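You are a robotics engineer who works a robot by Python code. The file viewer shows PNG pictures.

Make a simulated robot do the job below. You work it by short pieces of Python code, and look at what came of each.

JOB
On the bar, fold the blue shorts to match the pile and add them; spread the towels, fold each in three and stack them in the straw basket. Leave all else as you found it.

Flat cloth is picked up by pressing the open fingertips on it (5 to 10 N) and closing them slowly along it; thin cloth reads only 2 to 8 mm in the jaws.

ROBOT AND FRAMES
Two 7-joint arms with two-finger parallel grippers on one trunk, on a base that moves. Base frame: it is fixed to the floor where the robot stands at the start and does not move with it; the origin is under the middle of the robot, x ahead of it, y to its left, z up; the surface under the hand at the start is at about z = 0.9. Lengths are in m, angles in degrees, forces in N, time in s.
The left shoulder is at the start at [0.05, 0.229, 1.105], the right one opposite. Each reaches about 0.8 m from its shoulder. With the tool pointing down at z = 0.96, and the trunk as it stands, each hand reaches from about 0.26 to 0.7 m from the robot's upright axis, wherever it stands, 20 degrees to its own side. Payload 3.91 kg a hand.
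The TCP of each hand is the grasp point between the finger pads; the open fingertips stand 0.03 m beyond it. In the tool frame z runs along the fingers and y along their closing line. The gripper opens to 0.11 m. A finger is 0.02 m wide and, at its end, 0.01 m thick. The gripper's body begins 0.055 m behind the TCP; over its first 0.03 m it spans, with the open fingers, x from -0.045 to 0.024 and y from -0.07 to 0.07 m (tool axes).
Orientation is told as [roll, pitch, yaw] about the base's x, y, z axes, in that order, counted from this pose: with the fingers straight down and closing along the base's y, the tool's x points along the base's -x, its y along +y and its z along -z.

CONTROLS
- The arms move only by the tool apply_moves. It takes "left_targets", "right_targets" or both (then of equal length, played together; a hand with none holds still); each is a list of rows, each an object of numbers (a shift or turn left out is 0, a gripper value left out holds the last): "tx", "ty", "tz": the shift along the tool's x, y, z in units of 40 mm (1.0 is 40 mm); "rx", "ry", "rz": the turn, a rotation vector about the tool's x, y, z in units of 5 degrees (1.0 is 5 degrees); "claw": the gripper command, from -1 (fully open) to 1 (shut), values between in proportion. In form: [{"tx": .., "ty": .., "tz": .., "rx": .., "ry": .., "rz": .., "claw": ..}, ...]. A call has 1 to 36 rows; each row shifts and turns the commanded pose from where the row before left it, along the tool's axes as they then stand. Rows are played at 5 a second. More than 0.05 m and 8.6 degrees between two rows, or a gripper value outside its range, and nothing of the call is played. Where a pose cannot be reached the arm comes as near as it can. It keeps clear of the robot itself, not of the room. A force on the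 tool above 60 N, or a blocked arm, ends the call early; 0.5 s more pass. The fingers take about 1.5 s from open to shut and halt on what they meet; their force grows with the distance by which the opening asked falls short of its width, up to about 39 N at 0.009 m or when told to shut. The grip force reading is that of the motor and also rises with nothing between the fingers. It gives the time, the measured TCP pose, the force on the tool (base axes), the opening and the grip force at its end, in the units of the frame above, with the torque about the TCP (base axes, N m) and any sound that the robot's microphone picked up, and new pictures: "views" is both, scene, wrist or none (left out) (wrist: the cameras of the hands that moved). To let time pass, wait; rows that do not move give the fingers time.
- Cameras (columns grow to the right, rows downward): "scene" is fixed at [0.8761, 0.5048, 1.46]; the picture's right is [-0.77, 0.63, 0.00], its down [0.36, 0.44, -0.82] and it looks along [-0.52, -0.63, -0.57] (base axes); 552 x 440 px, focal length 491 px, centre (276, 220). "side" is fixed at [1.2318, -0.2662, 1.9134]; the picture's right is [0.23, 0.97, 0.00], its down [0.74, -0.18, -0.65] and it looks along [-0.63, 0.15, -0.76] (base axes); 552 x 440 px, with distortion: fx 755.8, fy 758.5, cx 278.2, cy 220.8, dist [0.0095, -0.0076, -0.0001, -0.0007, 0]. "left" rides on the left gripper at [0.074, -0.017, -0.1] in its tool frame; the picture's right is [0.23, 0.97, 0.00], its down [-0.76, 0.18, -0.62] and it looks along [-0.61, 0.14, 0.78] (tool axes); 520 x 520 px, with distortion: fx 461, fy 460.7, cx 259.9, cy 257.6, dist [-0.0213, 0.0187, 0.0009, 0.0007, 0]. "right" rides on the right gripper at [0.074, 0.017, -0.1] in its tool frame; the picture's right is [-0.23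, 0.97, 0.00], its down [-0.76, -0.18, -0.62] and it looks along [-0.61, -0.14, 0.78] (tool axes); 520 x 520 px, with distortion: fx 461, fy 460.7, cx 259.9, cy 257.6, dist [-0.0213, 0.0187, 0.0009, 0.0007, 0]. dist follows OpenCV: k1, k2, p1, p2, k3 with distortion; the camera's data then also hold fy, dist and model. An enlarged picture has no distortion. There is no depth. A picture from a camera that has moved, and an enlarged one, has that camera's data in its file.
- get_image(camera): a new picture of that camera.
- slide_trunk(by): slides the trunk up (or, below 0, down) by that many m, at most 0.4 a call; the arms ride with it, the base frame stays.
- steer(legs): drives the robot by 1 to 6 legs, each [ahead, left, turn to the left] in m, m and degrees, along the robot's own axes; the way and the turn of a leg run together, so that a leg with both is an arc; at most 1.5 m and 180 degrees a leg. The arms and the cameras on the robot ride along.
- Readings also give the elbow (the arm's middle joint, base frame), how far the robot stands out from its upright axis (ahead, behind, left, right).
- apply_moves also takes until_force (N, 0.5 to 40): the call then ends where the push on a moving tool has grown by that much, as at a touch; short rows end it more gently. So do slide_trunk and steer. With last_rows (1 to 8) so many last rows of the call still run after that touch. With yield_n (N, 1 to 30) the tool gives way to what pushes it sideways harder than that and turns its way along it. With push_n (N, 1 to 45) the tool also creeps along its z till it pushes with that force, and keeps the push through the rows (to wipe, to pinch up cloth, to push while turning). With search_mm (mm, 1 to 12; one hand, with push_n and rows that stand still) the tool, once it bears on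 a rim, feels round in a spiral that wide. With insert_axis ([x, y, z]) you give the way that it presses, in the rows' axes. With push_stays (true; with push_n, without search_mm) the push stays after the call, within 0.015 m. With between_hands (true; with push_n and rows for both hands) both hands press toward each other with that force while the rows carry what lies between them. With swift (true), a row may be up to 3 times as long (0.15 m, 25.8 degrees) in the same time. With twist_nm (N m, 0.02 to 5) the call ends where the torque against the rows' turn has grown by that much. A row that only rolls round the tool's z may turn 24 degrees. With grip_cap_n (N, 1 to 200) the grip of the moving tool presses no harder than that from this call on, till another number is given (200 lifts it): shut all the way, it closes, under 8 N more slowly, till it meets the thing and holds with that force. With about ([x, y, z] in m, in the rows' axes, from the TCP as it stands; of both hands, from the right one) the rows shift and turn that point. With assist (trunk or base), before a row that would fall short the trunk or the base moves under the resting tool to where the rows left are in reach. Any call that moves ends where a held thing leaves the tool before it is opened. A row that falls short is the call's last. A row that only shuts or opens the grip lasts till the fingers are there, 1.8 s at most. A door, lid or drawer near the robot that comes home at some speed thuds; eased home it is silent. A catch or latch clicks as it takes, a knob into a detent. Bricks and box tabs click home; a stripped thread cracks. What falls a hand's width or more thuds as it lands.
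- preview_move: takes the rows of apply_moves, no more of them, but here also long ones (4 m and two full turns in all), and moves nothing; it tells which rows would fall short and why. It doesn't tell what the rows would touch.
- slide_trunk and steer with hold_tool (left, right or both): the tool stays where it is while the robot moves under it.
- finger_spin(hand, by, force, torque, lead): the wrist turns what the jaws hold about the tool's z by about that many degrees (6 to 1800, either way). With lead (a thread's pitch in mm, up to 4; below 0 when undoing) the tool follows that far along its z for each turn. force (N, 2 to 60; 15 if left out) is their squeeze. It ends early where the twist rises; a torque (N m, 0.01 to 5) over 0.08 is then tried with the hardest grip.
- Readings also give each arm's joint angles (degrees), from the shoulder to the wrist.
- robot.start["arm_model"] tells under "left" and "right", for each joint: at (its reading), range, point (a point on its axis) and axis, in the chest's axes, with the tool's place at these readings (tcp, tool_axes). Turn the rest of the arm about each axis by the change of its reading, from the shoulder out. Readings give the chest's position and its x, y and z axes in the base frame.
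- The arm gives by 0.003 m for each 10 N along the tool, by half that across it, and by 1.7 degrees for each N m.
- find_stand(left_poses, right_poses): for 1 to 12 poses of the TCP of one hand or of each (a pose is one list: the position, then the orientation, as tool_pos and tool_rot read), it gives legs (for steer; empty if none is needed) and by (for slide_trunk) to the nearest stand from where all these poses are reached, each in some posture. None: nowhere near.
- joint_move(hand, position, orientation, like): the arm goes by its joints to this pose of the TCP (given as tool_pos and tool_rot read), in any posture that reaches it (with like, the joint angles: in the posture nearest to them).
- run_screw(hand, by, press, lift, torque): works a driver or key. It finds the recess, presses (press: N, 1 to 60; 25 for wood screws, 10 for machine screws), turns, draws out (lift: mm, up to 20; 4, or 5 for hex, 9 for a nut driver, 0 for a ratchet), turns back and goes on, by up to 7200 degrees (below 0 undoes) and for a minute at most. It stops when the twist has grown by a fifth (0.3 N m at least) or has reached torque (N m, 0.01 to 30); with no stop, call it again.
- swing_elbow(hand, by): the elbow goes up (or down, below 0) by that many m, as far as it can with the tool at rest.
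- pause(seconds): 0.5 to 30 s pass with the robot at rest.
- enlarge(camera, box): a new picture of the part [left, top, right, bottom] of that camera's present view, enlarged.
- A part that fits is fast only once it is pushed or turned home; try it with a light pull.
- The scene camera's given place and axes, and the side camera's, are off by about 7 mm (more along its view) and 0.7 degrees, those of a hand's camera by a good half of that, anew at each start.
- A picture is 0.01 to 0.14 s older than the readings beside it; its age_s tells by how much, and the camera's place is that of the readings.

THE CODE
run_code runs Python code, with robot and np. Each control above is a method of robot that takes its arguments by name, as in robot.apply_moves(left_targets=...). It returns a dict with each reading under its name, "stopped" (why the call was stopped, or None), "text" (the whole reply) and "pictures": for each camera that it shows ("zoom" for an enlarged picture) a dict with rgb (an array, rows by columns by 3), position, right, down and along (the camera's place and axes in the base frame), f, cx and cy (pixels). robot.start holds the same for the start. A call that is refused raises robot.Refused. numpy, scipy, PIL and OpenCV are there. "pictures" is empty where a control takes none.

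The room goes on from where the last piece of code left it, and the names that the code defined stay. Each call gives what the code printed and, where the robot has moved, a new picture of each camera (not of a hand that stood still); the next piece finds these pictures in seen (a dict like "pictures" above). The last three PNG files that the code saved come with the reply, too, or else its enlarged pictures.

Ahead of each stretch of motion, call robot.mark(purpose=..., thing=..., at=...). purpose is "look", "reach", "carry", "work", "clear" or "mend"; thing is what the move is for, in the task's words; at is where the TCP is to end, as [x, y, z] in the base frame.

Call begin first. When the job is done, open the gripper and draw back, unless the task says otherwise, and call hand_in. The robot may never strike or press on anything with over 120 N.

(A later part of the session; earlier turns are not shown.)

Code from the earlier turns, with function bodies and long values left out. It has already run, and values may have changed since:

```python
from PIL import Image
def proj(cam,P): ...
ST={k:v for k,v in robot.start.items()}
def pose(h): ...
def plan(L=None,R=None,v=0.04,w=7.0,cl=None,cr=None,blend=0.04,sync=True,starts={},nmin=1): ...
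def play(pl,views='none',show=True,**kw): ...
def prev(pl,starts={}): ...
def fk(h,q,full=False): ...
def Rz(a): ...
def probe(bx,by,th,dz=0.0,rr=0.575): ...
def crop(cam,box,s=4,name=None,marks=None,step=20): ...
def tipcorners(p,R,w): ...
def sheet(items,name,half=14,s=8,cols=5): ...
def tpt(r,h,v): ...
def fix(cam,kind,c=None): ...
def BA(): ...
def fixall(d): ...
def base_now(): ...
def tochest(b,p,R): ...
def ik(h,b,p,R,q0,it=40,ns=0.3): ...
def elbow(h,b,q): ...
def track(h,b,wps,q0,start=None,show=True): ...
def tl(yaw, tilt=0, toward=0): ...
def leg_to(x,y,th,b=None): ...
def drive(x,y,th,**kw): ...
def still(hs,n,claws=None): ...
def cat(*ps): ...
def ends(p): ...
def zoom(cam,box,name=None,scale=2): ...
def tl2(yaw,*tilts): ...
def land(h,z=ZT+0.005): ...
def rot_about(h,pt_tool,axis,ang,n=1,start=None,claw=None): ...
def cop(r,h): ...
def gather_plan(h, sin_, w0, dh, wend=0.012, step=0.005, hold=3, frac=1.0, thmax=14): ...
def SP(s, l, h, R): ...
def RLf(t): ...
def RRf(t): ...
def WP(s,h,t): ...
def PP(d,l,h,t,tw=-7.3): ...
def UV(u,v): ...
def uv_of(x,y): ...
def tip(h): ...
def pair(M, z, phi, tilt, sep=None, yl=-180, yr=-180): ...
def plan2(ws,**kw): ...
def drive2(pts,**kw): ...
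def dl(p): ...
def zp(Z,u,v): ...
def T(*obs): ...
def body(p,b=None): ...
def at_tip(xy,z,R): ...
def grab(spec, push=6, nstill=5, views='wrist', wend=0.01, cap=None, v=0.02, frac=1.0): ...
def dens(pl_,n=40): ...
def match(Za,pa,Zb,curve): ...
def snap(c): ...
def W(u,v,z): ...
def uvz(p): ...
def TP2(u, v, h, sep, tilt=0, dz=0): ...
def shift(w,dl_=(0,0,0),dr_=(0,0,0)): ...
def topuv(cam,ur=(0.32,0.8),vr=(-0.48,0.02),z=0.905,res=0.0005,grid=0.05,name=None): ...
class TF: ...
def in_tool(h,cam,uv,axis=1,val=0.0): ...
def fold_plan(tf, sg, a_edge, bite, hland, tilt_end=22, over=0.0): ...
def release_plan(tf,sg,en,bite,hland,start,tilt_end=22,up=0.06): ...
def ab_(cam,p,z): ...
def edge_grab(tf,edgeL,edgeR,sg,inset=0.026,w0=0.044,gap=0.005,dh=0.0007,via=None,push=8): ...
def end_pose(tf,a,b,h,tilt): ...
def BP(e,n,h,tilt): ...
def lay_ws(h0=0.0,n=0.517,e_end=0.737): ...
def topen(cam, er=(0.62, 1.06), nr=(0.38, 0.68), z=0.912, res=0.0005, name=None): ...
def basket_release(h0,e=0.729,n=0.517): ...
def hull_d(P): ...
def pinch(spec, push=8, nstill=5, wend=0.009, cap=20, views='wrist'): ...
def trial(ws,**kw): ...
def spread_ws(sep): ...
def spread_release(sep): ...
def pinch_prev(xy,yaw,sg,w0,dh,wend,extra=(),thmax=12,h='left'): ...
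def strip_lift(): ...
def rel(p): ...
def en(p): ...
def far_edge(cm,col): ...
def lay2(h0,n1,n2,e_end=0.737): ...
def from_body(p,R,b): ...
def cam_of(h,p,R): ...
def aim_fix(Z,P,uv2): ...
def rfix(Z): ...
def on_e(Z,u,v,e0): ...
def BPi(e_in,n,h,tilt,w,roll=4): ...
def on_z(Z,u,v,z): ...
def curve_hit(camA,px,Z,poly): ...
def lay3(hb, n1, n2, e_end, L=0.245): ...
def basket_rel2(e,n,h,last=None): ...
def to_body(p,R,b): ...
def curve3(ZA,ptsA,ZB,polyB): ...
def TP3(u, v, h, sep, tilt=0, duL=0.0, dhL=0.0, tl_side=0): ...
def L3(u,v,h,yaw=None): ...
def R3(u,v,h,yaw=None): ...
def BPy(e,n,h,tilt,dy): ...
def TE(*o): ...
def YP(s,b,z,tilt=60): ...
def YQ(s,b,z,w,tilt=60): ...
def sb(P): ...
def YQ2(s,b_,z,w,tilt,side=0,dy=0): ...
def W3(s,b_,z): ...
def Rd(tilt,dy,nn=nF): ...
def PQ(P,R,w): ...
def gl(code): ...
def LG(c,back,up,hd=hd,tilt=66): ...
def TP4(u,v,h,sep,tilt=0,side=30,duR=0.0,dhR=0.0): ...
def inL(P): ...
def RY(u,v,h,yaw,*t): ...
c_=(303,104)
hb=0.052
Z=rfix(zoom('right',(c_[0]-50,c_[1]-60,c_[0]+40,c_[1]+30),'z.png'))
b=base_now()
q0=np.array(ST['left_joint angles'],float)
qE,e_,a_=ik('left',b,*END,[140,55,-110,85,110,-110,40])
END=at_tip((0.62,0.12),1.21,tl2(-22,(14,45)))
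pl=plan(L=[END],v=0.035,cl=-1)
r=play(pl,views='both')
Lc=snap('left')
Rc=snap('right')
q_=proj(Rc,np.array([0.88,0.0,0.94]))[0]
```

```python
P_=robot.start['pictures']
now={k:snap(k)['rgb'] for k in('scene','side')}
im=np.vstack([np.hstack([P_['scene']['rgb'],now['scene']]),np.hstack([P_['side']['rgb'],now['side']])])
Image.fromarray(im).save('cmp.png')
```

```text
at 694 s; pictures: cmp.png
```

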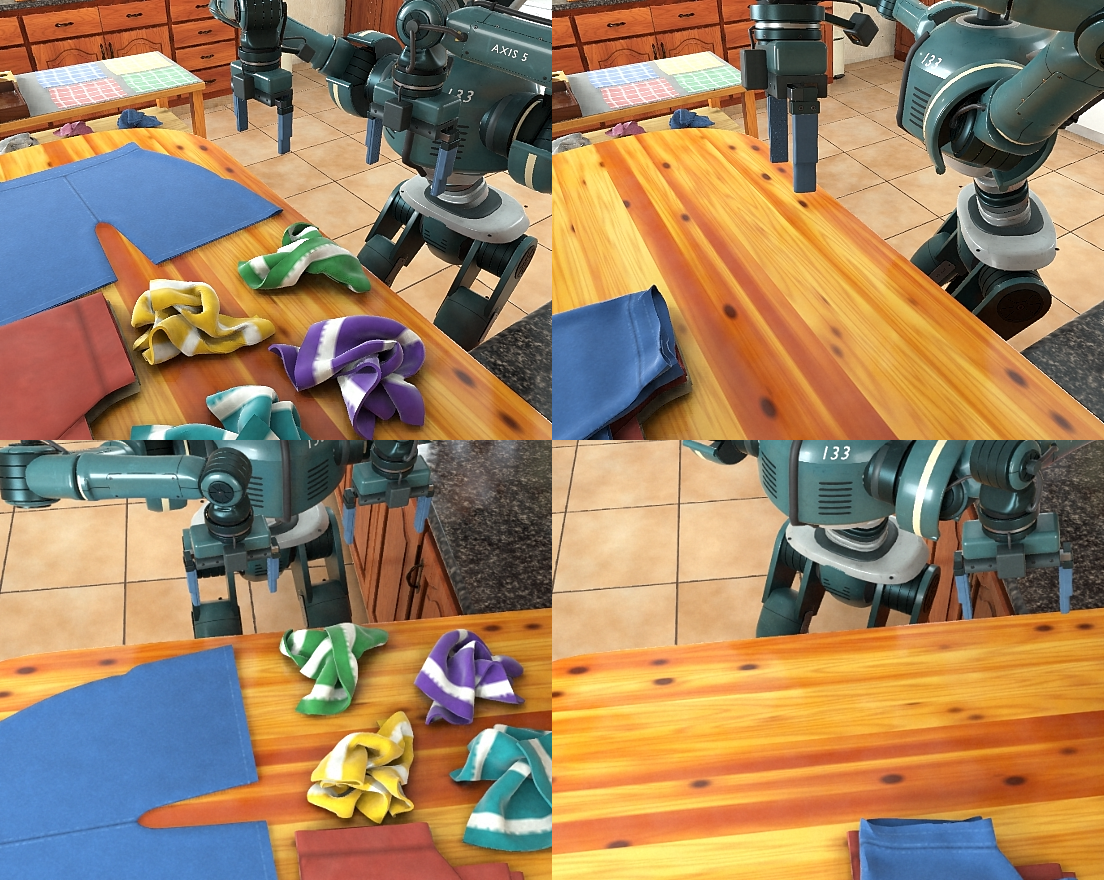

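Request:
hand_in()

```text
Handed in.
```

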